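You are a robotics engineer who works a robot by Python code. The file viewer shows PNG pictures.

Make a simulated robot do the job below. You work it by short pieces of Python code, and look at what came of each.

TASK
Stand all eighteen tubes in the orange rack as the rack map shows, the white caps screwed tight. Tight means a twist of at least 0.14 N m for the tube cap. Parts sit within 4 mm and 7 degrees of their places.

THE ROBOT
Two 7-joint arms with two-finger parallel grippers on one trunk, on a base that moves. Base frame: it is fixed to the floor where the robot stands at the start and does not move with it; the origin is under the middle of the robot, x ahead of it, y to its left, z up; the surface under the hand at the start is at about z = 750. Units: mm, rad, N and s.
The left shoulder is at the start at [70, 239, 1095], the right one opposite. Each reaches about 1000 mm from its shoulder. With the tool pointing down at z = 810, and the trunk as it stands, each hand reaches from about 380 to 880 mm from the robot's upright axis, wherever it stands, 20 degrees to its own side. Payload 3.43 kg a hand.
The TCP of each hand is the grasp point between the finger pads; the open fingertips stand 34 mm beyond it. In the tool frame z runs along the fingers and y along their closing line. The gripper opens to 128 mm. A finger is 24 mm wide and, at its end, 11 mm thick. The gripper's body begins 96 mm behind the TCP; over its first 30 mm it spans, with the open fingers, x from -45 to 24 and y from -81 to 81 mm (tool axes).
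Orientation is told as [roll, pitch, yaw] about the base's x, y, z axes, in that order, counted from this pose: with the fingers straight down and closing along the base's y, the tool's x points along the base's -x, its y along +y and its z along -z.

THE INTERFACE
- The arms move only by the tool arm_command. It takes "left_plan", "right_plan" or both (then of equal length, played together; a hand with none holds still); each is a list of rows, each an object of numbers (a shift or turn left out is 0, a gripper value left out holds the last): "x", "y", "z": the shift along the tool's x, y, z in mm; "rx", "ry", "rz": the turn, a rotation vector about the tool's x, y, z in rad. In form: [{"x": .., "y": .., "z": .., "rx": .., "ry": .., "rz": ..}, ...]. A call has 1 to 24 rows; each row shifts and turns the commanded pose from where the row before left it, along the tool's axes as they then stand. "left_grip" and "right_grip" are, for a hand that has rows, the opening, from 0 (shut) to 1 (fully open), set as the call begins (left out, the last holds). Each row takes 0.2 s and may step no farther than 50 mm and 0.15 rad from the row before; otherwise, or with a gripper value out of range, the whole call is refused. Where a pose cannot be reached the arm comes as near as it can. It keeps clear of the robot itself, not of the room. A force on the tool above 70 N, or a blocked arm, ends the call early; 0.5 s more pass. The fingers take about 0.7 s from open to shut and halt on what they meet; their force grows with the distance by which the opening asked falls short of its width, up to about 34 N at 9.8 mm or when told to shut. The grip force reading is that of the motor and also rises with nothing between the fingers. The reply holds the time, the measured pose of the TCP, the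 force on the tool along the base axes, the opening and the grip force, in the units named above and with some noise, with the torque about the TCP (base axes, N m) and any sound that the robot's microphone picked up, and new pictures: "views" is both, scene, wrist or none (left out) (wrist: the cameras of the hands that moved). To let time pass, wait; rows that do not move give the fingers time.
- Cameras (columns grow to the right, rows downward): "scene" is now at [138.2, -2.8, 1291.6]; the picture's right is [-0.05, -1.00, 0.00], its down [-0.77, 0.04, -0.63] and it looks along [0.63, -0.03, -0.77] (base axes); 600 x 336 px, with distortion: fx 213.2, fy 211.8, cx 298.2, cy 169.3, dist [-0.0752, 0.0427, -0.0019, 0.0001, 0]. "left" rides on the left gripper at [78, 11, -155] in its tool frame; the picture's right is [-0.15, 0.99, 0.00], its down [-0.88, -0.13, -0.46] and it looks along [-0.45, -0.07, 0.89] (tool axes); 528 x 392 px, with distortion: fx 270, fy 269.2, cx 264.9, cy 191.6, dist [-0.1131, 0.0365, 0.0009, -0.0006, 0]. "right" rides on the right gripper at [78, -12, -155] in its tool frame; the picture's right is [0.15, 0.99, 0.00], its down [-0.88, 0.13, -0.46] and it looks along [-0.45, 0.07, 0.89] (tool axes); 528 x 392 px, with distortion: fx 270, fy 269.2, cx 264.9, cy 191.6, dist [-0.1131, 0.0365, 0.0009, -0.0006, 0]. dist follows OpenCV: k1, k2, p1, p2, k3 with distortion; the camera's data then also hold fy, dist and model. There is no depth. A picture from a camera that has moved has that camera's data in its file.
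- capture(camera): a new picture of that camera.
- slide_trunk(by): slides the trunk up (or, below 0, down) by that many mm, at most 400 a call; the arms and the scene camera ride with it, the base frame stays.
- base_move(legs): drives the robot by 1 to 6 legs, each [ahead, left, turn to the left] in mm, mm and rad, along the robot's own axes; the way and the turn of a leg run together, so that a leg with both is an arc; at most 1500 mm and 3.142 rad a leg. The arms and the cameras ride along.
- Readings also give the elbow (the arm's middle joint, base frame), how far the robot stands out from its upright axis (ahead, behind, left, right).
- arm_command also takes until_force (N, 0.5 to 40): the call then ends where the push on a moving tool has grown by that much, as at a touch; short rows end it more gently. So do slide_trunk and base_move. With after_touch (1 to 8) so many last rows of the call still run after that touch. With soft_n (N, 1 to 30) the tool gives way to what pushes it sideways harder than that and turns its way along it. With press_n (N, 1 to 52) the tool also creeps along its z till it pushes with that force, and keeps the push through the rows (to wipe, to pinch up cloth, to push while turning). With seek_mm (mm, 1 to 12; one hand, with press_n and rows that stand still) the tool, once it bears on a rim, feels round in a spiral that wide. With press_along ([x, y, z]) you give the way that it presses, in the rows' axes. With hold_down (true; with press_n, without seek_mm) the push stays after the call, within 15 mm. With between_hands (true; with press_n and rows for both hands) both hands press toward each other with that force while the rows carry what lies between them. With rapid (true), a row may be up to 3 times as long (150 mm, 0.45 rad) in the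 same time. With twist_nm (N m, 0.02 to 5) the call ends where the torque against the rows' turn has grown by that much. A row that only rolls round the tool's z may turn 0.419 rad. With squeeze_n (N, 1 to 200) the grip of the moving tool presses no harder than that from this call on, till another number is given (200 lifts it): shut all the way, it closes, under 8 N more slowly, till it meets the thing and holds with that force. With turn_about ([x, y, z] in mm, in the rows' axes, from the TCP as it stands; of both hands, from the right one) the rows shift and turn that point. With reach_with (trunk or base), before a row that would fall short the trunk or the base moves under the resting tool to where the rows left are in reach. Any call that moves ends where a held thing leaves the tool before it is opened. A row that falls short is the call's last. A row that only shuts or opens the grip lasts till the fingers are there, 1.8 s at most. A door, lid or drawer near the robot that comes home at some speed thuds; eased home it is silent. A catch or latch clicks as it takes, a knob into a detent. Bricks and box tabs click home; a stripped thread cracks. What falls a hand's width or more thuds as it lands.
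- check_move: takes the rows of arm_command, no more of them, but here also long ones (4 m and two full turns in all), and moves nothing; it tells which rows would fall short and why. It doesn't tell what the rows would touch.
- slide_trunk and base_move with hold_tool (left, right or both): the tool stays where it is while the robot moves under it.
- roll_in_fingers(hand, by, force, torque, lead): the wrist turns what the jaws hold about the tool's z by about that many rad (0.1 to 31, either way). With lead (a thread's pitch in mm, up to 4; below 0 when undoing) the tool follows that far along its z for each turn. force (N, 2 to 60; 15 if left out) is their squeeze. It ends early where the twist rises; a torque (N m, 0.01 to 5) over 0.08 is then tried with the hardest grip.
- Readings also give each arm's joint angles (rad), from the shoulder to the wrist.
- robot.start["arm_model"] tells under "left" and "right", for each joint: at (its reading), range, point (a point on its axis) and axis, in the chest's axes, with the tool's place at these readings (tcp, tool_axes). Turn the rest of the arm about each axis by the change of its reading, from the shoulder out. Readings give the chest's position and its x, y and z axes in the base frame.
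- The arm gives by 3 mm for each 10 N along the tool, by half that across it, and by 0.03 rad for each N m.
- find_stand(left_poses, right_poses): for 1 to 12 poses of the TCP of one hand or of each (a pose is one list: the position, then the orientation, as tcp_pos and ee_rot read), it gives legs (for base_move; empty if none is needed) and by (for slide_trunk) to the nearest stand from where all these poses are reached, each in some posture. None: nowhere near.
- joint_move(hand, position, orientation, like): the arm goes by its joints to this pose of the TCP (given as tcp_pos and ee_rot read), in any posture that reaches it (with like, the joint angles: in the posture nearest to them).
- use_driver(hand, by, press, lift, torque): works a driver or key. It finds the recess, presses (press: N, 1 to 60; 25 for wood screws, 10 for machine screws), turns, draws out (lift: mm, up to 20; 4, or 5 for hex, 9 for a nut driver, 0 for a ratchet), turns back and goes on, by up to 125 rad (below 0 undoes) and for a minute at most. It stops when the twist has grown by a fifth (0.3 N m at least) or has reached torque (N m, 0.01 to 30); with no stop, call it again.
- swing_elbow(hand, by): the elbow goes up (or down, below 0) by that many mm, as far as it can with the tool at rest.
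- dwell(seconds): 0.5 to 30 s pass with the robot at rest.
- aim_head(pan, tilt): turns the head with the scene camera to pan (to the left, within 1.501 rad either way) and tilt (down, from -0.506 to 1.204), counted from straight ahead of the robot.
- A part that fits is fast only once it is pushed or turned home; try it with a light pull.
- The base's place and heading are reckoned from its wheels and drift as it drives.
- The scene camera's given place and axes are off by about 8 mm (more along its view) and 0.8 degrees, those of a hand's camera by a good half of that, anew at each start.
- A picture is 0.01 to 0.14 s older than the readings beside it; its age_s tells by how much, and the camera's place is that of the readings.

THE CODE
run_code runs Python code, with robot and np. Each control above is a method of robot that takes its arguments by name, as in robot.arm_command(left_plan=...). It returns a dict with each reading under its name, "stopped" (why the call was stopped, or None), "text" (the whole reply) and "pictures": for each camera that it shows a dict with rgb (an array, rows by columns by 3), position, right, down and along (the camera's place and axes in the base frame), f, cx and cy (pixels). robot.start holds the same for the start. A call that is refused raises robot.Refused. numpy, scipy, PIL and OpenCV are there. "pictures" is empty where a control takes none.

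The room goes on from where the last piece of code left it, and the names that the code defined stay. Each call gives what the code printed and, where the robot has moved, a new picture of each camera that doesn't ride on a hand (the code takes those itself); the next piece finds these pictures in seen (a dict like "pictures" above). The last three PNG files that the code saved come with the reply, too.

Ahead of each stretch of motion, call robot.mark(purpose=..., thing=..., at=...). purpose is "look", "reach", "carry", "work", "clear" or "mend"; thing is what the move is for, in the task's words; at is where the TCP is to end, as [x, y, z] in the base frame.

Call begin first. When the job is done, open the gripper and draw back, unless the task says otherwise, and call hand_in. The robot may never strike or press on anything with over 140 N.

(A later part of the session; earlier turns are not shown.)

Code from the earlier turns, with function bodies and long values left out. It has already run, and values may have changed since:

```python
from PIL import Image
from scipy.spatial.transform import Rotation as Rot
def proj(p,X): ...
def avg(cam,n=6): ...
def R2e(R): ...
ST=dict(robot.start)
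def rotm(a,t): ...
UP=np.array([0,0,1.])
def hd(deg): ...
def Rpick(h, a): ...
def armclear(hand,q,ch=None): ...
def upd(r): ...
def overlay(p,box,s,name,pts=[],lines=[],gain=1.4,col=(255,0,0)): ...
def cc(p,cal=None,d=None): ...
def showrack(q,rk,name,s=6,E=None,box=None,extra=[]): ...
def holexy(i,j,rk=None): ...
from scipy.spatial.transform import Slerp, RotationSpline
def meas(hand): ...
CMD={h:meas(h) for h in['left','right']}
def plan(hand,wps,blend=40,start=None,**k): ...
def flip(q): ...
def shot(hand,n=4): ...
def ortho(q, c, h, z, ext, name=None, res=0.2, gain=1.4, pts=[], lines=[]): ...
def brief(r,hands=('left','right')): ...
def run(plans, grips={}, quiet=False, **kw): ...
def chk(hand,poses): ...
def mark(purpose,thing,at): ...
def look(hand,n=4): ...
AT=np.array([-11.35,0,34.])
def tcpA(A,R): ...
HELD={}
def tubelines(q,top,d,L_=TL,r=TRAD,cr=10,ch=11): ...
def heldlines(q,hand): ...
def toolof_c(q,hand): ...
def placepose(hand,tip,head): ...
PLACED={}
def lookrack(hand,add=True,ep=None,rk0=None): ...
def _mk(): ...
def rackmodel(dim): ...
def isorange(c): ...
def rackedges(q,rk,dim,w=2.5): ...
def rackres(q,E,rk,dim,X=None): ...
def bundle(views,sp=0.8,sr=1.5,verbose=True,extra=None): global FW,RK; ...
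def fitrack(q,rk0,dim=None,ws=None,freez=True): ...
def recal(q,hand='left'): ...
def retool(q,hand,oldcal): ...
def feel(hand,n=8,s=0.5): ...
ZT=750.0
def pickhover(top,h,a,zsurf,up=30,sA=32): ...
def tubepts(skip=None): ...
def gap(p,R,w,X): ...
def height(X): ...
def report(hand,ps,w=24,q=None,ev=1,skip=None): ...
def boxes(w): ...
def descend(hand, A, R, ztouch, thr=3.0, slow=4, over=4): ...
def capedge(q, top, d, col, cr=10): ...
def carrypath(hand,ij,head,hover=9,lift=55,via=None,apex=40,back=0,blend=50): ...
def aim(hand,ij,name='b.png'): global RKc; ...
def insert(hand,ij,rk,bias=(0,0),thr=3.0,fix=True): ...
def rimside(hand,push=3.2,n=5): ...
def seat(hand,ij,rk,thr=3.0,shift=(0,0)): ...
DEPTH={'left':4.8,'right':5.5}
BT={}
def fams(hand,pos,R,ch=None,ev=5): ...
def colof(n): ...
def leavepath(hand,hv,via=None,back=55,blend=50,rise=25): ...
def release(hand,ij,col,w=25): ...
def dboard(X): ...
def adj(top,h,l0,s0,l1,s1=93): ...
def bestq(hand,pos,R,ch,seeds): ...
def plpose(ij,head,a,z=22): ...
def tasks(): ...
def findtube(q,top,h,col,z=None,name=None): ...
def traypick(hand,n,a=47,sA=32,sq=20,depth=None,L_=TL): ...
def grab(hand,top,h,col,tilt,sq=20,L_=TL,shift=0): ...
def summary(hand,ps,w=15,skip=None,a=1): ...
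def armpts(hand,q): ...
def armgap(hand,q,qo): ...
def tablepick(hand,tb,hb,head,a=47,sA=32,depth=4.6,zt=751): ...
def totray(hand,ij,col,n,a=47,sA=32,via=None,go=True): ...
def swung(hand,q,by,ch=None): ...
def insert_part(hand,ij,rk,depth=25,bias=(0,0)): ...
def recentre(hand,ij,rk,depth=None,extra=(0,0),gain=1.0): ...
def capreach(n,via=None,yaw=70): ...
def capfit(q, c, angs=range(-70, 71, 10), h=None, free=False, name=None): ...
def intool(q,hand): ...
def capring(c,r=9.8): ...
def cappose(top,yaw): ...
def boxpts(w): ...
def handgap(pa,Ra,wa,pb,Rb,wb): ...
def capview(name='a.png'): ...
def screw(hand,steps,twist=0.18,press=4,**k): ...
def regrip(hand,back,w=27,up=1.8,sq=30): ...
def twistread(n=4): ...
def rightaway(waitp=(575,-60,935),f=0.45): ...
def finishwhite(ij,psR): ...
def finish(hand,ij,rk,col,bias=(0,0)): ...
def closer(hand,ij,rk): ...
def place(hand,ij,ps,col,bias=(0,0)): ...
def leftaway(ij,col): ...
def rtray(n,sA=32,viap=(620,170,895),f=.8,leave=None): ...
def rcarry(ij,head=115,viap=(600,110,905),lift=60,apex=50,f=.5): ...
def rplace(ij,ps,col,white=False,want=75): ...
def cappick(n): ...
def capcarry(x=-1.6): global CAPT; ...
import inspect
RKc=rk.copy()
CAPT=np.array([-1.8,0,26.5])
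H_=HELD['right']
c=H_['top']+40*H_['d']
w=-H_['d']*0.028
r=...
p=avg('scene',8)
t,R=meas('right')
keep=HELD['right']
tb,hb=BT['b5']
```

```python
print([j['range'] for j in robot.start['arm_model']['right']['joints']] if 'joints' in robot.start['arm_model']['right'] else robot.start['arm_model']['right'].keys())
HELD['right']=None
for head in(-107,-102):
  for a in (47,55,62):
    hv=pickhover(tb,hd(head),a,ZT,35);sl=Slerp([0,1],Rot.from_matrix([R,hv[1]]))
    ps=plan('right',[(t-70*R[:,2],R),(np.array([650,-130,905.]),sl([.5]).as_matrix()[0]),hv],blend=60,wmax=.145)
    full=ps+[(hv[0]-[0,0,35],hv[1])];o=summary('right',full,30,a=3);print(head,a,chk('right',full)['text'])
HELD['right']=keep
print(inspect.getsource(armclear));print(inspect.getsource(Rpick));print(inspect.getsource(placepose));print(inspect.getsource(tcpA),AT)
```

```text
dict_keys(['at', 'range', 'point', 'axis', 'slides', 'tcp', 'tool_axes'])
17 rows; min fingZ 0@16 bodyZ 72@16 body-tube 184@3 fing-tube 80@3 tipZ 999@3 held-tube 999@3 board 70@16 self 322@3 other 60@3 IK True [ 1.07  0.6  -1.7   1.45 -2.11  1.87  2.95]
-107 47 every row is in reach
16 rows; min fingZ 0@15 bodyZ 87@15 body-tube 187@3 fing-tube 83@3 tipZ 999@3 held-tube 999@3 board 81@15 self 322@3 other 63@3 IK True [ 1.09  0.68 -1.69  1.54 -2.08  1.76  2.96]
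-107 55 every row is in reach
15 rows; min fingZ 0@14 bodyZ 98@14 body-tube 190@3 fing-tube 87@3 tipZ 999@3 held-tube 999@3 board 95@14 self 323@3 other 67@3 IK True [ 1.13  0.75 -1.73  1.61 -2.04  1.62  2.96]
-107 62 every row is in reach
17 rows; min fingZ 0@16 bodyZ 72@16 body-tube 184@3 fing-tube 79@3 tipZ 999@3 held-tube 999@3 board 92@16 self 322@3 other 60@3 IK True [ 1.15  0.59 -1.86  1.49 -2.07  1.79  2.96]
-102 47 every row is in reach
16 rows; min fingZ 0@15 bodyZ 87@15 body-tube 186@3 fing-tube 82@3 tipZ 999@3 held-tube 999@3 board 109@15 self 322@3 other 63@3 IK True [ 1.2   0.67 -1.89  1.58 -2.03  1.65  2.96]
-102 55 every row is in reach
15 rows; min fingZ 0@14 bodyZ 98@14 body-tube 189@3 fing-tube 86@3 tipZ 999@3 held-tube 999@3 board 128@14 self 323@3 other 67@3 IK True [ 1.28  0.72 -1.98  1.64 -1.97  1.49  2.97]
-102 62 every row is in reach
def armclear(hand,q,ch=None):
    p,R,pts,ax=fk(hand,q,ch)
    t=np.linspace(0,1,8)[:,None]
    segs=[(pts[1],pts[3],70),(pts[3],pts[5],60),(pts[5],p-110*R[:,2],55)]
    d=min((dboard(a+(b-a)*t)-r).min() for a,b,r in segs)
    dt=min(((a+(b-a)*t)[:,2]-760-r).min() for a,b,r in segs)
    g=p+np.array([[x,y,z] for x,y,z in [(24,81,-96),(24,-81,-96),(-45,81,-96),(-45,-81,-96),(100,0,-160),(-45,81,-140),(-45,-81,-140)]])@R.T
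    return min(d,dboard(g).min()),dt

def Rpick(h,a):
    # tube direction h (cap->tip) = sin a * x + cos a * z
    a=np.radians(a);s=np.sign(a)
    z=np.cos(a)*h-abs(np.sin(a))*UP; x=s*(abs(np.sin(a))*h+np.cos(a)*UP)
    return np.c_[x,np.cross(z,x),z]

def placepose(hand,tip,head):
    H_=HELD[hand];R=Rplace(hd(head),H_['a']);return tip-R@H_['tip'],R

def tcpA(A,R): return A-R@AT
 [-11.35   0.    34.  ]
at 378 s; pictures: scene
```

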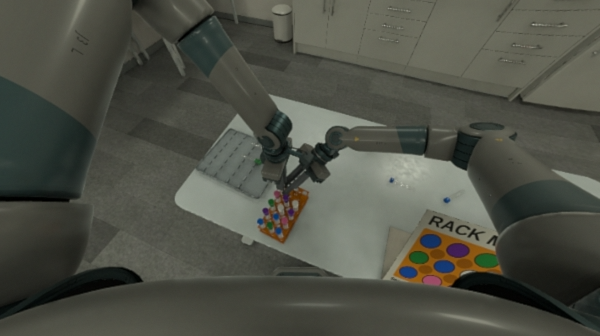

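```python
def finishwhite2(ij,psR,half=1):
    t,R=CMD['right'];mark('clear','white-capped tube',t-70*R[:,2])
    r=run({'right':[(t,R)]*2},{'right':26},quiet=True);assert r['right_gripper_width']>22;HELD['right']=None
    mark('reach','blue-capped tube',psR[-1][0])
    r=run({'right':psR},quiet=True);brief(r,['right'])
    if r['stopped']:return None
    qL=look('left');t,R=CMD['left'];rk,E,e=fitrack(qL,RKc);top=t+R@CAPT;hx=holexy(*ij,rk);print('cap top - hole',top-hx,len(E),round(e,2))
    yaw=np.degrees(R2e(R)[2]);tgt=rk[3]+180*half;dy=np.clip(tgt-yaw,-90,90);print('yaw',yaw,'->',tgt)
    togo=top[2]-hx[2]-(100-43.1-1.3);n=max(3,int(np.ceil(abs(np.radians(dy))/0.14)))
    zs=list(np.linspace(0,2,n+1)[1:]) if n>3 else [2,4,6]
    ys=list(np.linspace(0,dy,n+1)[1:]);z=zs[-1]
    while z<togo-4:z=min(z+4,togo-3.5);zs.append(z)
    zs+=list(np.arange(z+1.2,togo+6,1.2));ys+=[dy]*(len(zs)-len(ys))
    sh=np.r_[(hx-top)[:2],0];sh*=0.6 if np.linalg.norm(sh)<3 else 0
    ps=[]
    for k,(z,y) in enumerate(zip(zs,ys)):
        Rk=rotm(UP,np.radians(y))@R;ps.append((top+sh*min(1,(k+1)/3)-[0,0,z]-Rk@CAPT,Rk))
    mark('carry','white-capped tube',t-[0,0,togo])
    r=run({'left':ps},until_force=3,quiet=True)
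    qL=look('left');t,R=CMD['left'];rk,E,e=fitrack(qL,RKc);top=t+R@CAPT;print('cap top - hole',top-holexy(*ij,rk),len(E),round(e,2))
    showrack(qL,rk,'b.png',3,box=(120,30,420,280));return rk
t,R=meas('right');CMD['right']=(t,R);HELD['right']=None
aB=50;head=-102
hv=pickhover(tb,hb,aB,ZT,35);Rh=Rpick(hd(head),aB);hv=(tcpA(np.r_[(tb+32*hb)[:2],ZT+35],Rh),Rh);sl=Slerp([0,1],Rot.from_matrix([R,hv[1]]))
psR=plan('right',[(t-70*R[:,2],R),(np.array([650,-130,905.]),sl([.5]).as_matrix()[0]),hv],blend=45,wmax=.145)
o=summary('right',psR,26);print(o[:6,8].round(),chk('right',psR)['text'])
tL,RL=meas('left');hg=[round(min(handgap(tL,RL,19,p,R_,26)),1) for p,R_ in [meas('right')]+psR[:6]];print(hg)
if min(hg)>7 and o[:,3].min()>8 and o[:,6].min()>60: rk=finishwhite2((4,2),psR)
```

```text
15 rows; min fingZ 34@14 bodyZ 112@14 body-tube 129@1 fing-tube 30@1 tipZ 999@1 held-tube 999@1 board 91@1 self 306@1 other 6@1 IK True [ 1.18  0.66 -1.8   1.62 -2.05  1.83  2.97]
[ 6. 37. 62. 73. 86. 99.] every row is in reach
[np.float64(7.7), np.float64(7.9), np.float64(9.3), np.float64(38.6), np.float64(51.6), np.float64(62.6), np.float64(76.5)]
t 383.3 stopped=None
 right pos [651.8, -309.1, 818.8] rot [0.009, 0.699, 1.374] F [-0.2, -0.4, -0.3] T [0.04, 0.0, 0.01] w 25.3 g 0.1 q [ 1.3   0.64 -1.97  1.63 -1.96  1.74  3.02] el [ 553. -419. 1181.]  chest z 1290.4 right joints allow a turn about the tool's z of: [0.0, -6.109]
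cap top - hole [-1.19 -0.2  69.01] 210 0.17
yaw 81.69850577460308 -> 158.9166290802831
t 387.4 stopped=stopped in row 18 (left hand): the force on the tool changed by as much as was asked; the commanded pose now lies on the row's line, as far along as the tool got
 left pos [544.2, 110.8, 878.6] rot [-0.007, -0.006, 2.77] F [-0.3, -0.4, 1.1] T [-0.06, 0.01, 0.0] w 18.8 g 30.4 q [ 1.65  0.29 -2.2   2.05  1.34 -1.01 -1.82] el [ 545.  390. 1300.]  chest z 1287.8 left joints allow a turn about the tool's z of: [1.222, -5.236] stopped in row 18 (left hand): the force on the tool changed by as much as was asked; the commanded pose now lies on the row's line, as far along as the tool got
cap top - hole [ 0.42 -0.15 55.71] 110 0.21
at 387 s; pictures: scene, b.png
```

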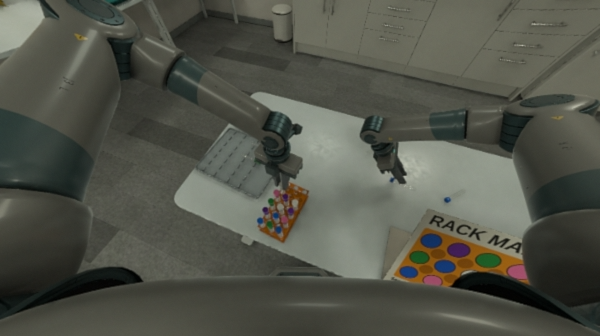

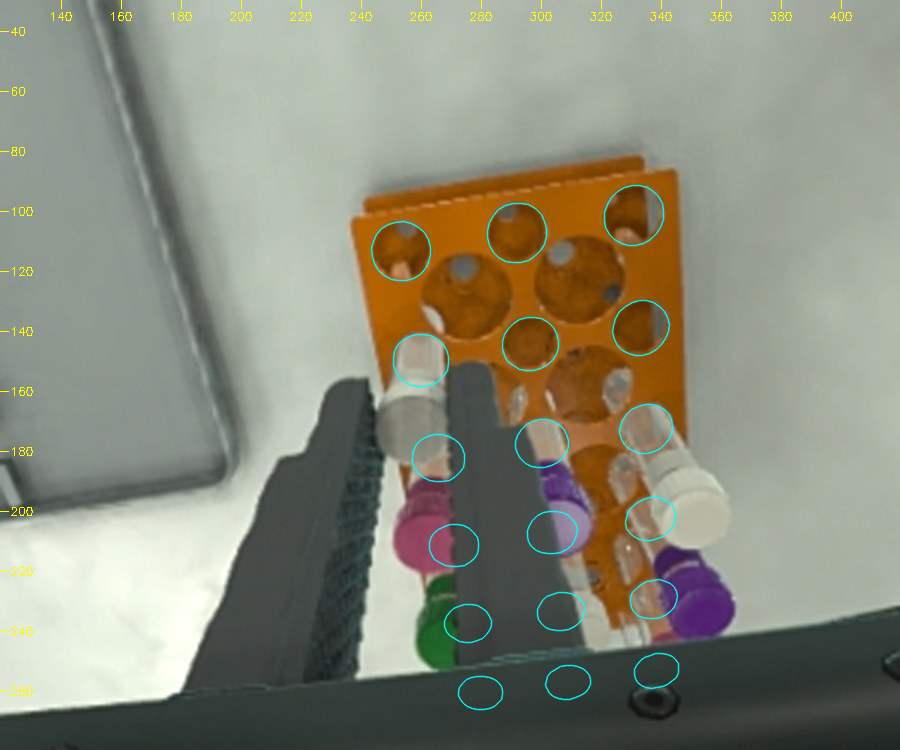

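```python
RKc=rk.copy();print(RKc)
HELD['left']=None;PLACED[(4,2)]='white';t,R=CMD['left']
ps=plan('left',[(t+[0,0,50],R),(np.array([505,345,960.]),rotm(UP,np.radians(35))@R)],blend=30,wmax=.145);o=summary('left',ps,25)
if o[:,3].min()>5 and o[:,6:].min()>30:
    release('left',(4,2),'white');r=run({'left':ps})
q=look('right',8);_=ortho(q,tb,hb,758,(-50,50,-20,120),'b.png')
Image.fromarray(look('left',6)['rgb']).save('a.png')
```

```text
[481.11  97.3  794.51 -20.38]
9 rows; min fingZ 88@1 bodyZ 217@1 body-tube 161@1 fing-tube 31@1 tipZ 999@1 held-tube 999@1 board 309@1 self 243@4 other 173@1 IK True [ 1.92  0.93 -2.33  2.27  1.42 -1.08 -1.71]
t 391.7 stopped=None
 left pos [502.1, 345.8, 960.1] rot [-0.015, -0.006, -2.9] F [-0.5, -0.1, 0.3] T [0.0, 0.02, -0.03] w 24.6 g 0.0 q [ 1.79  0.99 -2.17  2.29  1.39 -1.2  -1.7 ] el [ 357.  618. 1330.]  chest z 1291.0 left joints allow a turn about the tool's z of: [1.222, -4.712]
  err left [-2.9  0.8  0.1] [6.09 1.06 2.66]
at 392 s; pictures: scene, b.png, a.png
```

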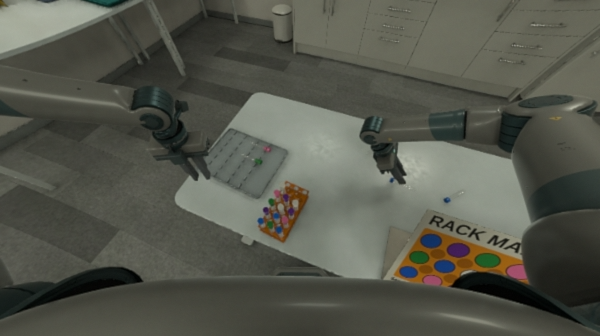

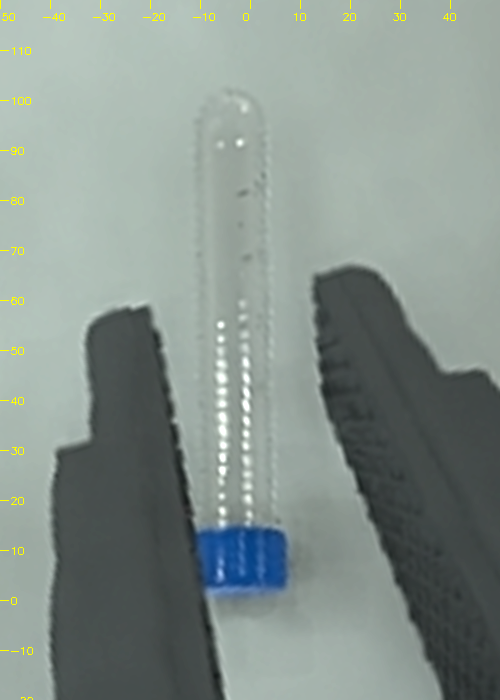

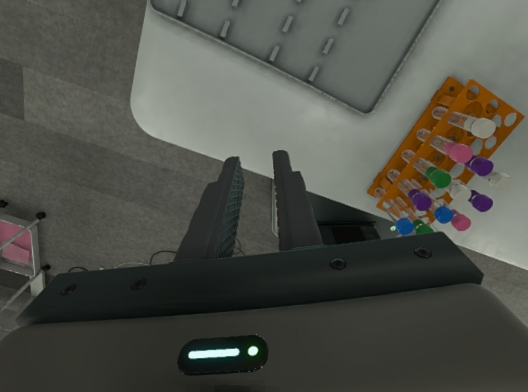

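```python
src=inspect.getsource(descend).replace("over=4):","over=4,w=None):").replace("run({hand:ps},until_force=thr)","run({hand:ps},({hand:w} if w else {}),until_force=thr)").replace("def descend","def descend2");exec(src)
def tablepick2(hand,tb,hb,head,a=47,sA=32,depth=4.9,zt=751,w=None):
    Rb=Rpick(hd(head),a);Ab=tb+sA*hb
    mark('reach','blue-capped tube',tcpA(np.r_[Ab[:2],zt],Rb))
    r=descend2(hand,Ab,Rb,zt,over=6,w=w)
    if not r['stopped']:print('NO TOUCH');return None
    look(hand);t,R=CMD[hand];An=t+R@AT;print('A cam',An,'off',(Ab-An)@R[:,1])
    if abs(An[2]-zt)>3:print('CHECK');return None
    DEPTH[hand]=depth
    q=grab(hand,tb,hb,'blue',np.arcsin(2.4/85))
    c=proj(q,An)[0].astype(int);overlay(q,(c[0]-45,c[1]-110,c[0]+45,c[1]+60),5,'a.png',lines=heldlines(q,hand));return q
tb,hb=adj(tb,hb,-2.3,1.7,-3.6);print(tb,np.degrees(np.arctan2(hb[1],hb[0])))
Rb=Rpick(hd(-102),aB);print(chk('right',[(tcpA(np.r_[(tb+32*hb)[:2],z],Rb),Rb) for z in(770,748)])['text'])
q=tablepick2('right',tb,hb,-102,aB,w=30)
brief(ST,['right'])
```

```text
[ 661.97 -296.97  759.  ] -111.3048175459244
every row is in reach
t 394.9 stopped=stopped in row 13 (right hand): the force on the tool changed by as much as was asked; the commanded pose now lies on the row's line, as far along as the tool got
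 right pos [652.3, -311.7, 783.8] rot [0.0, 0.698, 1.362] F [-0.1, 0.6, -0.6] T [-0.02, 0.01, 0.03] w 29.9 g 0.1 q [ 1.24  0.61 -1.97  1.56 -1.99  1.68  3.01] el [ 550. -412. 1162.]  chest z 1290.9 right joints allow a turn about the tool's z of: [0.0, -6.109] stopped in row 13 (right hand): the force on the tool changed by as much as was asked; the commanded pose now lies on the row's line, as far along as the tool got
  err right [0. 0. 0.] [0. 0. 0.]
A [ 649.57 -324.57  750.46]
A cam [ 650.08 -325.69  749.58] off -0.48929978932651247
width 14.6 19.6 [-0.9, -0.7, -0.3]
ds 2.3
{'top': array([-28.95,   0.  ,   9.3 ]), 'd': array([0.74, 0.  , 0.67]), 'L': 100, 'r': 7.4, 'cr': 10, 'tip': array([45.42,  0.  , 76.15]), 'a': np.float64(48.04820983232288)} sA 29.602945995491083 depth 6.5994863601014515
t 397.0 stopped=None
 right pos [654.7, -312.2, 784.3] rot [0.001, 0.701, 1.36] F [-0.9, -0.7, -0.3] T [0.03, 0.0, -0.01] w 14.6 g 19.6 q [ 1.24  0.61 -1.97  1.55 -1.99  1.68  3.  ] el [ 550. -412. 1162.]  chest z 1291.0
at 397 s; pictures: scene, a.png
```

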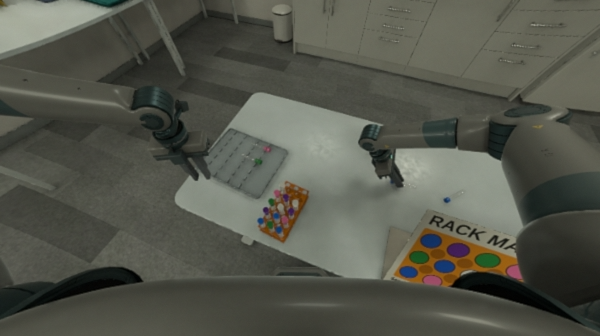

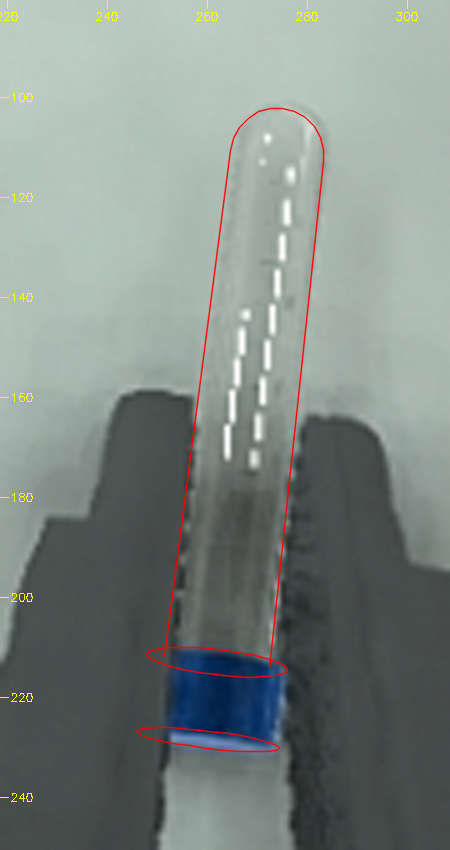

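```python
ps=rcarry((4,1),viap=(620,-110,905),lift=60,apex=45,f=.55)
report('right',ps+[(ps[-1][0]-[0,0,52],ps[-1][1])],15,ev=2);print(chk('right',ps+[(ps[-1][0]-[0,0,52],ps[-1][1])])['text'])
```

```text
17 rows; min fingZ 10@16 bodyZ 105@16 body-tube 98@16 fing-tube 11@16 tipZ -43@16 held-tube 16@16 board 6@16 self 264@16 other 241@15 IK True [ 0.84  0.6  -1.38  1.79 -1.51  0.91  2.12]
 0 [ 653. -314.  793.] over: fing   9 body  87; tubes: body 199 fing 199 | tip  14, 199  [ 1.2  0.6 -1.9  1.6 -2.   1.7  3. ] board 104 self 335
 2 [ 649. -288.  850.] over: fing  64 body 151; tubes: body 199 fing 199 | tip  63, 199  [ 1.3  0.7 -1.8  1.7 -2.   1.8  3. ] board 123 self 333
 4 [ 639. -229.  868.] over: fing  80 body 184; tubes: body 199 fing 199 | tip  63, 199  [ 1.3  0.7 -1.7  1.8 -1.9  1.7  2.9] board 127 self 326
 6 [ 630. -170.  886.] over: fing  99 body 216; tubes: body 199 fing 199 | tip  66, 199  [ 1.2  0.7 -1.6  1.9 -1.8  1.6  2.8] board 127 self 321
 8 [ 619. -111.  904.] over: fing 116 body 234; tubes: body 199 fing 182 | tip  72, 179  [ 1.2  0.7 -1.5  1.9 -1.7  1.4  2.7] board 121 self 317
10 [592. -51. 916.] over: fing 127 body 236; tubes: body 199 fing 119 | tip  78, 125  [ 1.1  0.7 -1.4  2.  -1.6  1.3  2.6] board 104 self 299
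12 [563.   9. 927.] over: fing 111 body 228; tubes: body 197 fing  73 | tip  44,  62  [ 1.1  0.7 -1.4  2.  -1.6  1.1  2.5] board 78 self 281
14 [542.  52. 898.] over: fing  71 body 170; tubes: body 142 fing  27 | tip  18,  19  [ 0.9  0.6 -1.4  1.9 -1.5  1.   2.3] board 37 self 270
16 [540.  56. 836.] over: fing  10 body 105; tubes: body  98 fing  11 | tip -43,  16  [ 0.8  0.6 -1.4  1.8 -1.5  0.9  2.1] board 6 self 264
every row is in reach
at 397 s; pictures: scene
```

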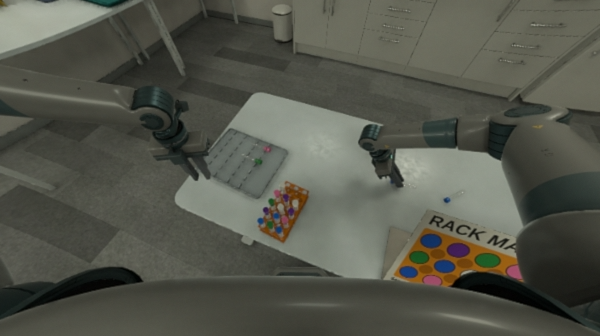

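```python
ok=rplace((4,1),ps,'blue');print(ok)
```

```text
board along [121. 114. 104.  92.  79.  60.  37.  30.]
  err right [ 0.97 -0.29  3.54] [ 2.77 -7.52 -3.39]
swing 70 board 80
  err right [-2.38  1.91  2.71] [ 8.04  7.39 -0.39]
rack [481.63  96.53 795.99 -20.44] d [ 0.52 -0.77  1.49 -0.06] 80 0.21 | axis-hole [-1.82  2.26] tip above 8.6 lean mrad [-5.55  5.7 ]
board 72 [1.169, 0.639, -1.723, 1.901, -1.33, 0.674, 2.182]
t 404.3 stopped=stopped in row 7 (right hand): the force on the tool changed by as much as was asked; the commanded pose now lies on the row's line, as far along as the tool got
 right pos [541.7, 55.4, 876.5] rot [0.006, -0.849, 2.001] F [0.0, 0.7, 0.6] T [0.02, 0.01, 0.0] w 14.6 g 19.3 q [ 1.14  0.64 -1.72  1.87 -1.32  0.67  2.14] el [ 536. -420. 1139.]  chest z 1290.1 right joints allow a turn about the tool's z of: [2.269, -5.061] stopped in row 7 (right hand): the force on the tool changed by as much as was asked; the commanded pose now lies on the row's line, as far along as the tool got
depth by reading 3.9
rack [482.28  96.4  797.06 -20.44] d [ 0.65 -0.13  1.07  0.  ] 67 0.15 | axis-hole [-0.38  0.46] tip above -6.2 lean mrad [-3.83  8.98]
caught on the rim; recentring
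t 408.1 stopped=stopped in row 17 (right hand): the force on the tool changed by as much as was asked; the commanded pose now lies on the row's line, as far along as the tool got
 right pos [540.7, 55.6, 838.1] rot [0.005, -0.849, 2.001] F [0.0, 0.5, 0.8] T [0.02, 0.04, -0.01] w 14.6 g 20.1 q [ 1.08  0.62 -1.72  1.8  -1.32  0.66  2.06] el [ 531. -414. 1113.]  chest z 1290.1 right joints allow a turn about the tool's z of: [2.443, -5.061] stopped in row 17 (right hand): the force on the tool changed by as much as was asked; the commanded pose now lies on the row's line, as far along as the tool got
rack [482.46  94.93 797.02 -20.88] d [ 0.17 -1.47 -0.04 -0.44] 60 0.16 | axis-hole [-0.25  1.46] tip above -43.4 lean mrad [-4.98  6.62]
SEATED 43.4
True
at 408 s; pictures: scene, b.png, c.png
```

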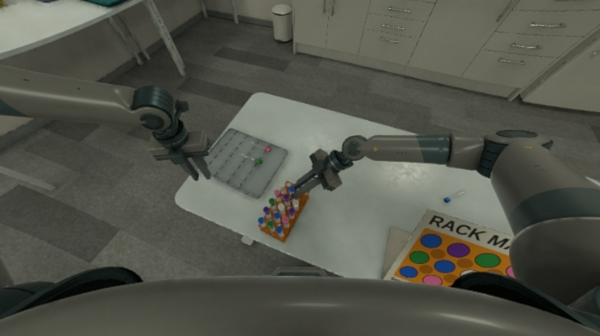

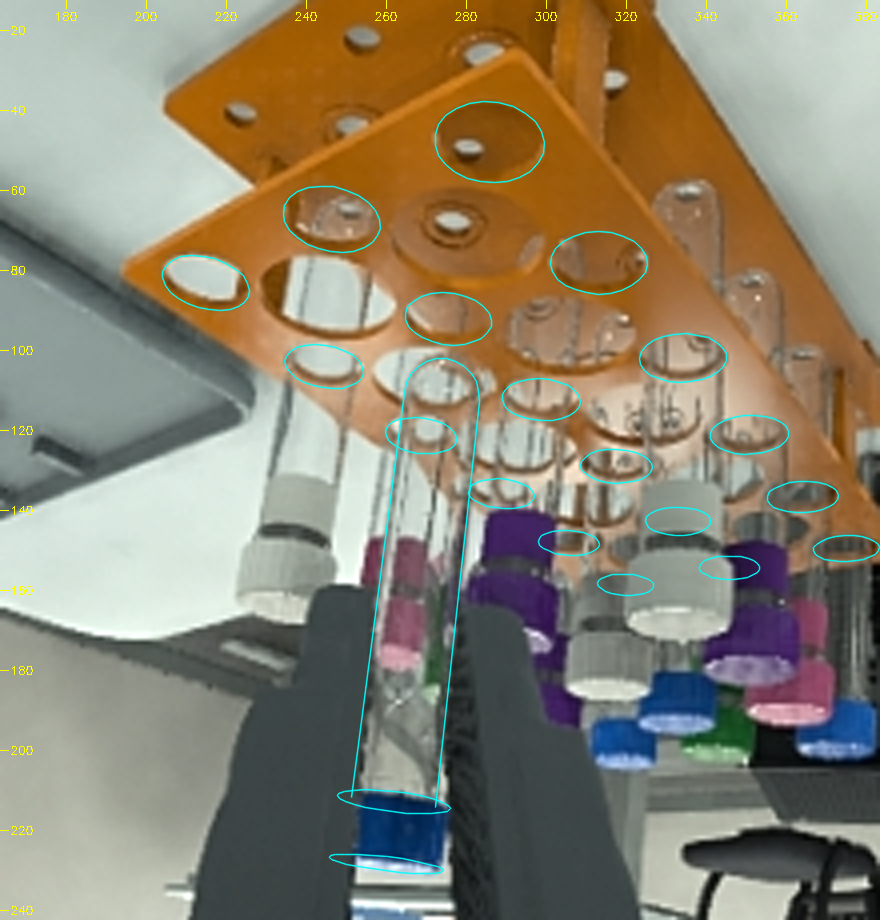

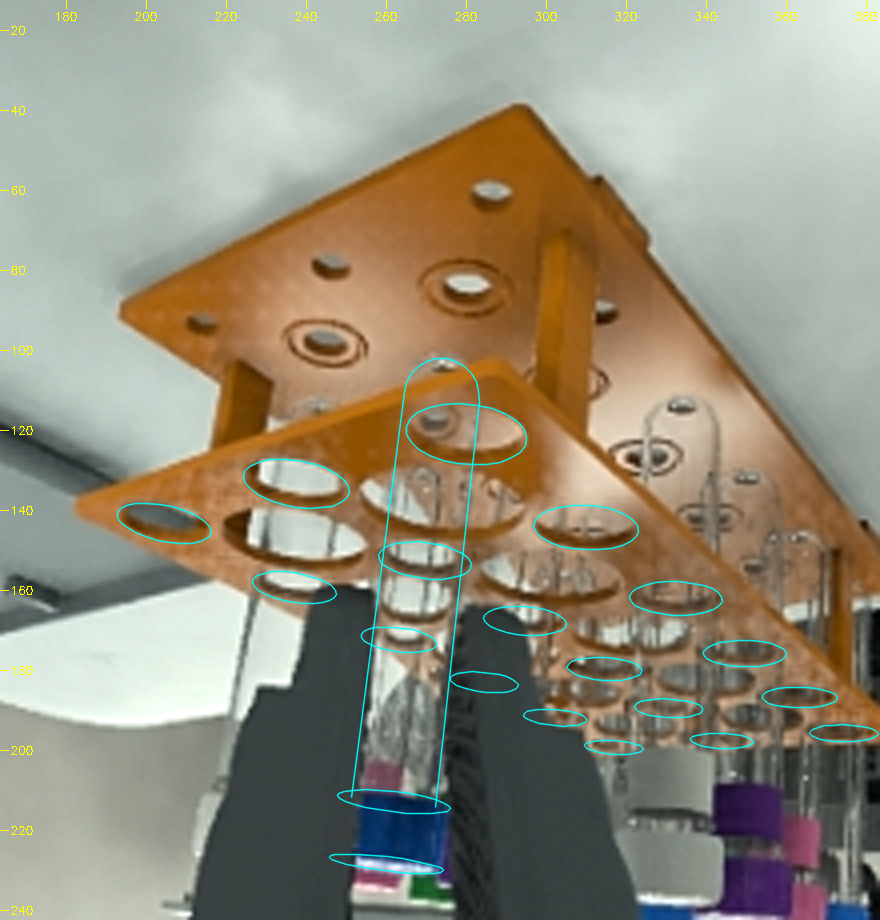

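```python
if rtray('g1',leave=((4,1),'blue'),viap=(655,150,895)):
    q=traypick('right','g1',depth=5.3)
    if q is not None:
        ps=rcarry((4,0),viap=(620,110,910));report('right',ps+[(ps[-1][0]-[0,0,52],ps[-1][1])],15,ev=3)
```

```text
22 rows; min fingZ -18@21 bodyZ 54@21 body-tube 34@21 fing-tube 17@1 tipZ 999@1 held-tube 999@1 board 87@1 self 272@21 other 146@20 IK True [ 1.18  0.12 -1.93  1.36 -2.37  0.43  0.63]
every row is in reach
t 413.4 stopped=None
 right pos [686.0, 242.5, 816.8] rot [0.002, 0.744, -1.915] F [1.1, 0.2, 0.5] T [0.01, 0.05, 0.02] w 24.4 g 0.2 q [ 1.23  0.14 -1.91  1.45 -2.37  0.49  0.66] el [ 587. -215. 1134.]  chest z 1290.4 right joints allow a turn about the tool's z of: [3.491, -4.538]
label far edge 30.2 centre 0.5 width 15.8 ds 2.2
t 416.2 stopped=stopped in row 12 (right hand): the force on the tool changed by as much as was asked; the commanded pose now lies on the row's line, as far along as the tool got
 right pos [686.9, 243.4, 786.9] rot [-0.002, 0.751, -1.916] F [-0.3, 0.9, 1.1] T [0.03, -0.01, -0.01] w 24.6 g 0.0 q [ 1.17  0.12 -1.92  1.37 -2.38  0.44  0.63] el [ 577. -207. 1115.]  chest z 1291.5 right joints allow a turn about the tool's z of: [3.491, -4.363] stopped in row 12 (right hand): the force on the tool changed by as much as was asked; the commanded pose now lies on the row's line, as far along as the tool got
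  err right [0. 0. 0.] [0. 0. 0.]
A [691.88 257.45 754.3 ]
label far edge 27.5 centre 1.85 width 15.5 ds -0.9
A cam [693.43 256.1  754.25] off 0.73
width 14.7 17.9 [-0.7, -0.4, 0.2]
ds 2.1
{'top': array([-31.43,   0.  ,   7.95]), 'd': array([0.73, 0.  , 0.68]), 'L': 100, 'r': 7.4, 'cr': 10, 'tip': array([41.58,  0.  , 76.29]), 'a': np.float64(46.88960731264086)} sA 32.46065458141706 depth 5.2999966987488065
24 rows; min fingZ 7@23 bodyZ 96@1 body-tube 64@1 fing-tube 11@23 tipZ -43@23 held-tube 16@23 board 52@23 self 253@22 other 140@5 IK True [ 0.98  0.7  -1.6   1.86 -1.42  0.76  2.09]
 0 [690. 244. 797.] over: fing  -7 body  64; tubes: body  44 fing 112 | tip  -1, 172  [ 1.2  0.1 -1.9  1.4 -2.4  0.4  0.6] board 96 self 275
 3 [676. 218. 859.] over: fing  50 body 134; tubes: body  84 fing 119 | tip  53, 134  [ 1.3  0.2 -1.8  1.6 -2.2  0.6  0.8] board 115 self 288
 6 [655. 177. 878.] over: fing  65 body 158; tubes: body 101 fing 107 | tip  60,  88  [ 1.3  0.3 -1.8  1.7 -2.1  0.8  1. ] board 116 self 292
 9 [634. 137. 897.] over: fing  84 body 175; tubes: body 119 fing  78 | tip  66,  56  [ 1.3  0.4 -1.7  1.8 -1.9  0.9  1.3] board 119 self 293
12 [610.  98. 913.] over: fing  78 body 200; tubes: body 139 fing  47 | tip  71,  50  [ 1.3  0.5 -1.6  1.8 -1.7  0.9  1.5] board 119 self 294
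15 [582.  63. 923.] over: fing  84 body 207; tubes: body 162 fing  41 | tip  94,  35  [ 1.2  0.6 -1.6  1.9 -1.6  0.9  1.8] board 115 self 293
18 [554.  28. 932.] over: fing  97 body 219; tubes: body 183 fing  54 | tip  52,  18  [ 1.2  0.7 -1.6  2.  -1.5  0.9  2. ] board 110 self 274
21 [531.  17. 899.] over: fing  69 body 172; tubes: body 158 fing  29 | tip  19,  18  [ 1.1  0.7 -1.6  2.  -1.4  0.8  2.2] board 82 self 254
23 [530.  20. 837.] over: fing   7 body 109; tubes: body 114 fing  11 | tip -43,  16  [ 1.   0.7 -1.6  1.9 -1.4  0.8  2.1] board 52 self 253
at 417 s; pictures: scene, a.png
```

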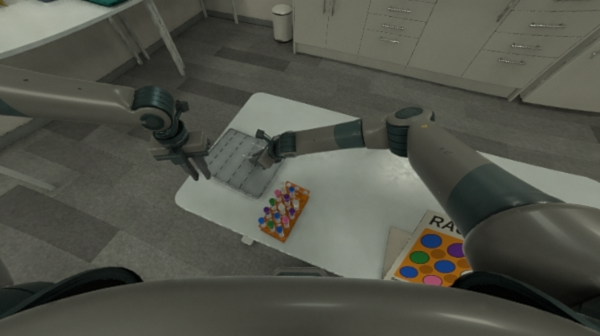

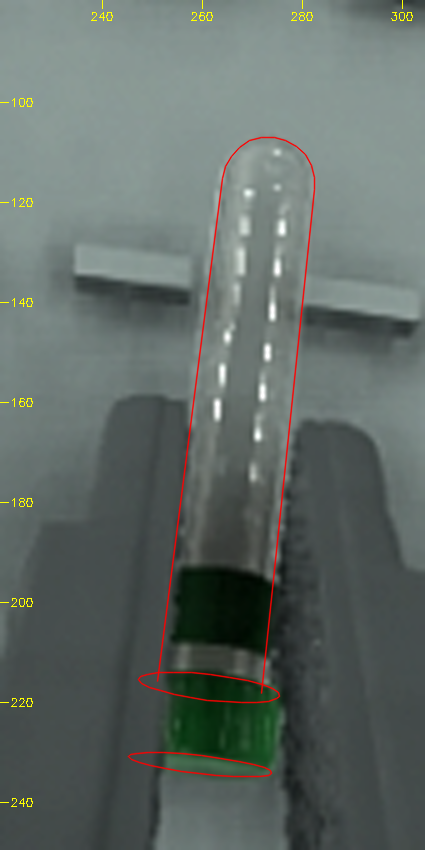

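```python
ps=carrypath('right',(4,0),115,apex=48,lift=60,via=[(.42,(640,115,908)),(.82,(570,20,938))],blend=40)
full=ps+[(ps[-1][0]-[0,0,52],ps[-1][1])];o=summary('right',full);print(o[:,5].round(),o[:,6].round())
if o[:-4,5].min()>16 and 'every row' in chk('right',full[-24:] if len(full)<=24 else full[::2]+full[-1:])['text']:
    ok=rplace((4,0),ps,'green');print(ok)
```

```text
24 rows; min fingZ 7@23 bodyZ 96@1 body-tube 64@1 fing-tube 11@23 tipZ -42@23 held-tube 16@23 board 59@23 self 253@22 other 144@1 IK True [ 1.01  0.7  -1.64  1.86 -1.4   0.73  2.08]
[168. 152. 135. 119. 103.  89.  77.  69.  64.  62.  61.  59.  57.  54.  51.  46.  40.  32.  27.  25.  19.  16.  16.] [109. 117. 117. 118. 119. 121. 123. 126. 128. 128. 128. 127. 126. 126. 124. 123. 122. 120. 116. 108.  91.  85.  60.]
board along [124. 123. 122. 120. 116. 108.  91.  85.]
  err right [-2.09  0.01 -2.41] [ 5.28 -5.06 -1.44]
swing 40 board 80
rack [482.9   95.65 796.09 -21.22] d [ 0.44  0.73 -0.93 -0.34] 66 0.15 | axis-hole [-0.39 -1.15] tip above 7.7 lean mrad [5.81 4.58]
board 77 [1.213, 0.719, -1.803, 1.972, -1.339, 0.634, 2.164]
t 425.4 stopped=stopped in row 7 (right hand): the force on the tool changed by as much as was asked; the commanded pose now lies on the row's line, as far along as the tool got
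 right pos [527.6, 20.0, 874.0] rot [-0.012, -0.821, 2.014] F [-0.3, 0.0, 0.0] T [0.01, -0.02, 0.01] w 14.7 g 18.5 q [ 1.19  0.71 -1.8   1.95 -1.34  0.63  2.14] el [ 532. -448. 1158.]  chest z 1292.8 right joints allow a turn about the tool's z of: [2.269, -5.061] stopped in row 7 (right hand): the force on the tool changed by as much as was asked; the commanded pose now lies on the row's line, as far along as the tool got
depth by reading 4.5
rack [481.69  93.95 796.04 -20.93] d [-1.21 -1.71 -0.06  0.29] 57 0.15 | axis-hole [-0.28 -0.46] tip above -5.9 lean mrad [6.52 5.44]
NOT SEATED 5.9
False
at 425 s; pictures: scene, b.png, c.png
```

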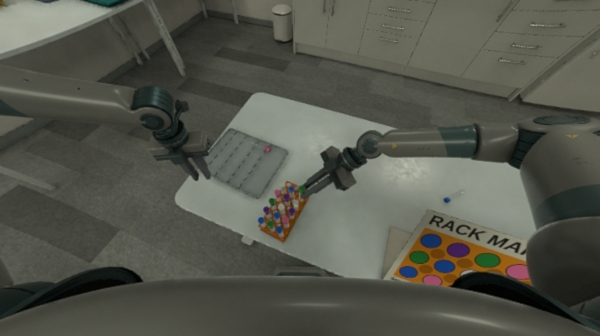

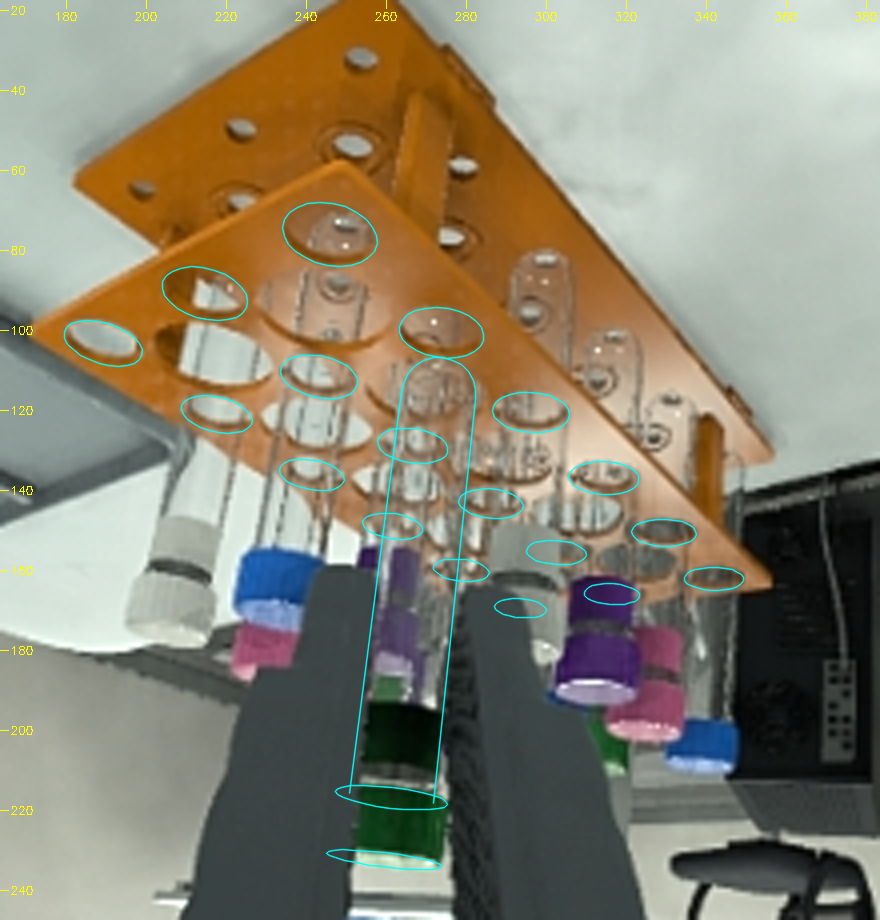

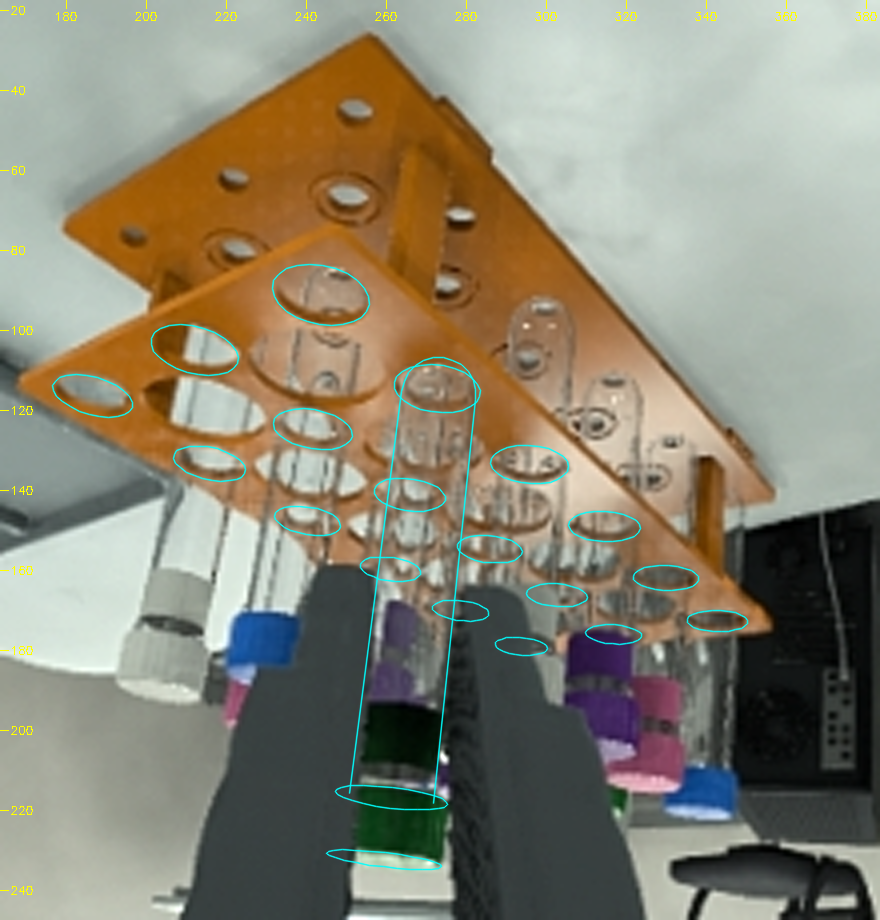

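```python
q=look('right',14);rk,E,e=fitrack(q,RKc);t,R=CMD['right'];H_=HELD['right'];d=R@H_['d'];tip=t+R@H_['tip'];hx=holexy(4,0,rk);cr=tip+d*(hx[2]-tip[2])/d[2]
print(rk,len(E),e,cr-hx,tip[2]-hx[2])
a=overlay(q,(250,95,296,150),14,'a.png',gain=1.2)
showrack(q,rk,'b.png',14,box=(250,95,296,150),extra=heldlines(q,'right'))
```

```text
[481.7   93.99 795.97 -20.92] 59 0.18801137706642979 [-0.3  -0.51  0.  ] -5.876074868649084
at 425 s; pictures: a.png, b.png
```

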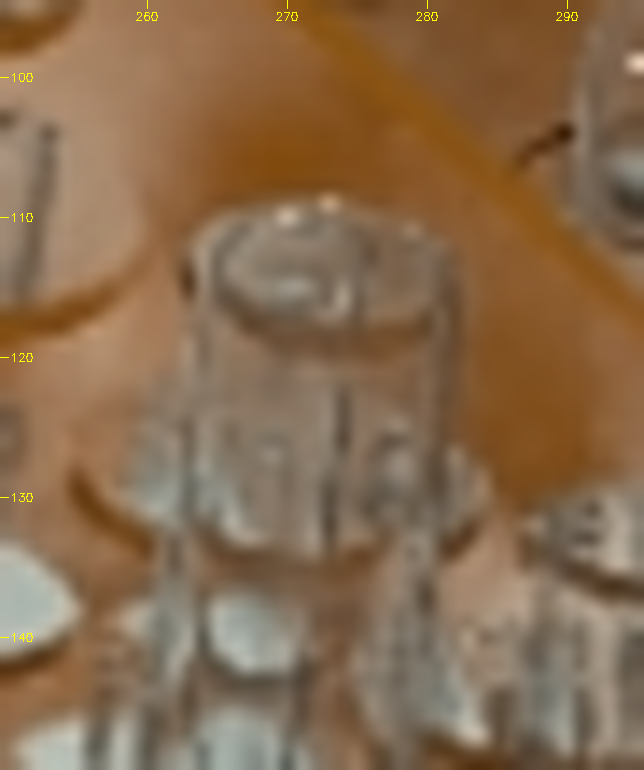

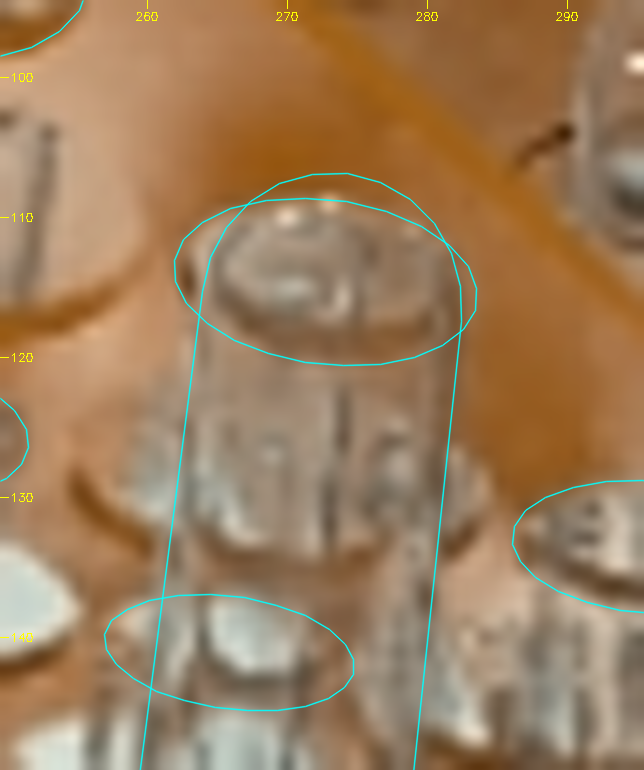

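```python
mark('mend','green-capped tube',t-[0,0,37]);r=recentre('right',(4,0),rk,gain=1.3)
q,rk=aim('right',(4,0),'c.png');t,R=CMD['right'];print('depth',rk[2]-(t+R@H_['tip'])[2])
```

```text
t 428.9 stopped=stopped in row 15 (right hand): the force on the tool changed by as much as was asked; the commanded pose now lies on the row's line, as far along as the tool got
 right pos [529.9, 20.5, 836.3] rot [-0.01, -0.822, 2.014] F [-0.1, 0.2, 0.4] T [0.01, 0.05, -0.01] w 14.7 g 17.9 q [ 1.12  0.69 -1.8   1.87 -1.33  0.61  2.06] el [ 528. -439. 1132.]  chest z 1292.8 right joints allow a turn about the tool's z of: [2.269, -5.061] stopped in row 15 (right hand): the force on the tool changed by as much as was asked; the commanded pose now lies on the row's line, as far along as the tool got
rack [483.55  93.66 795.53 -21.18] d [ 1.86 -0.29 -0.51 -0.25] 52 0.22 | axis-hole [ 0.11 -0.46] tip above -43.1 lean mrad [5.53 4.56]
depth 43.09420146777575
at 429 s; pictures: scene, c.png
```

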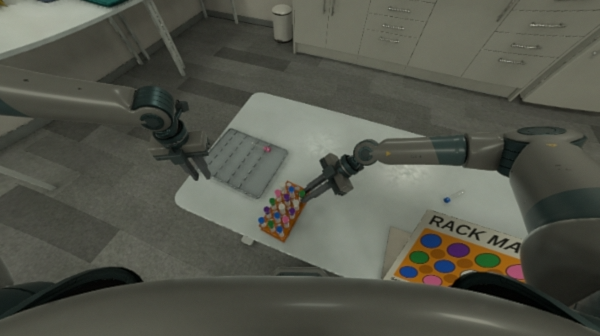

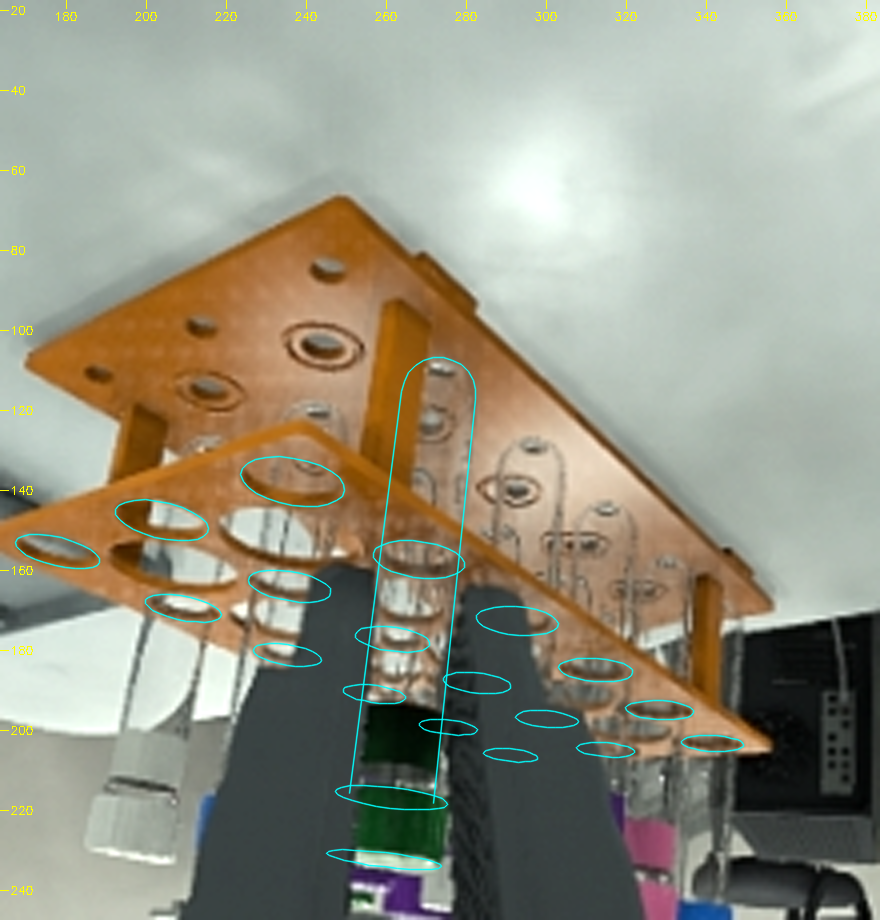

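```python
t,R=CMD['right'];keep=HELD['right'];HELD['right']=None;PLACED[(4,0)]='green'
tb,hb=BT['b6']
for head in(-57,-67):
  for a in (50,60,68,75):
    Rh=Rpick(hd(head),a);hv=(tcpA(np.r_[(tb+32*hb)[:2],ZT+35],Rh),Rh);sl=Slerp([0,1],Rot.from_matrix([R,hv[1]]))
    ps=plan('right',[(t-60*R[:,2],R),(np.array([665,-220,930.]),sl([.6]).as_matrix()[0]),(hv[0]+[25,40,50],sl([.95]).as_matrix()[0]),hv],blend=50,wmax=.145)
    full=ps+[(hv[0]-[0,0,35],hv[1])];o=summary('right',full,30,a=3);print(head,a,o[:,6].round()[::2],chk('right',full[::-1][::2][::-1])['text'])
HELD['right']=keep
```

```text
18 rows; min fingZ 0@17 bodyZ 77@17 body-tube 199@3 fing-tube 98@3 tipZ 999@3 held-tube 999@3 board 41@17 self 288@3 other 358@13 IK True [ 1.37  1.11 -2.38  1.94 -2.73  1.27  2.57]
-57 50 [137. 140. 138. 110.  99.  87.  49.  42.] every row is in reach
18 rows; min fingZ 0@17 bodyZ 95@17 body-tube 201@3 fing-tube 98@3 tipZ 999@3 held-tube 999@3 board 61@17 self 290@3 other 358@13 IK True [ 1.38  1.2  -2.28  1.91 -2.57  1.1   2.35]
-57 60 [137. 140. 138. 119. 113. 116.  76.  61.] every row is in reach
18 rows; min fingZ 0@17 bodyZ 107@17 body-tube 203@3 fing-tube 99@3 tipZ 999@3 held-tube 999@3 board 79@17 self 291@3 other 358@11 IK True [ 1.38  1.25 -2.21  1.85 -2.38  0.98  2.15]
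-57 68 [136. 139. 139. 129. 125. 127.  96.  79.] every row is in reach
18 rows; min fingZ 0@17 bodyZ 116@17 body-tube 205@3 fing-tube 99@3 tipZ 999@3 held-tube 999@3 board 93@17 self 292@3 other 358@9 IK True [ 1.37  1.28 -2.15  1.78 -2.18  0.91  1.94]
-57 75 [136. 138. 142. 135. 137. 139. 112.  93.] every row is in reach
18 rows; min fingZ 0@17 bodyZ 77@17 body-tube 199@3 fing-tube 97@3 tipZ 999@3 held-tube 999@3 board 61@17 self 288@3 other 358@6 IK True [ 1.39  1.04 -2.39  1.9  -2.58  1.31  2.68]
-67 50 [137. 139. 145. 120. 104. 104.  69.  61.] every row is in reach
18 rows; min fingZ 0@17 bodyZ 95@17 body-tube 201@3 fing-tube 98@3 tipZ 999@3 held-tube 999@3 board 76@17 self 290@3 other 358@13 IK True [ 1.4   1.15 -2.3   1.87 -2.46  1.15  2.47]
-67 60 [137. 141. 144. 123. 115. 120.  91.  76.] every row is in reach
18 rows; min fingZ 0@17 bodyZ 107@17 body-tube 203@3 fing-tube 98@3 tipZ 999@3 held-tube 999@3 board 90@17 self 291@3 other 358@7 IK True [ 1.4   1.21 -2.22  1.82 -2.31  1.03  2.29]
-67 68 [136. 142. 144. 128. 126. 129. 106.  90.] every row is in reach
18 rows; min fingZ 0@17 bodyZ 116@17 body-tube 205@3 fing-tube 99@3 tipZ 999@3 held-tube 999@3 board 99@17 self 292@3 other 358@10 IK True [ 1.38  1.25 -2.16  1.76 -2.14  0.95  2.1 ]
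-67 75 [135. 142. 145. 133. 137. 138. 117.  99.] every row is in reach
at 429 s; pictures: scene
```

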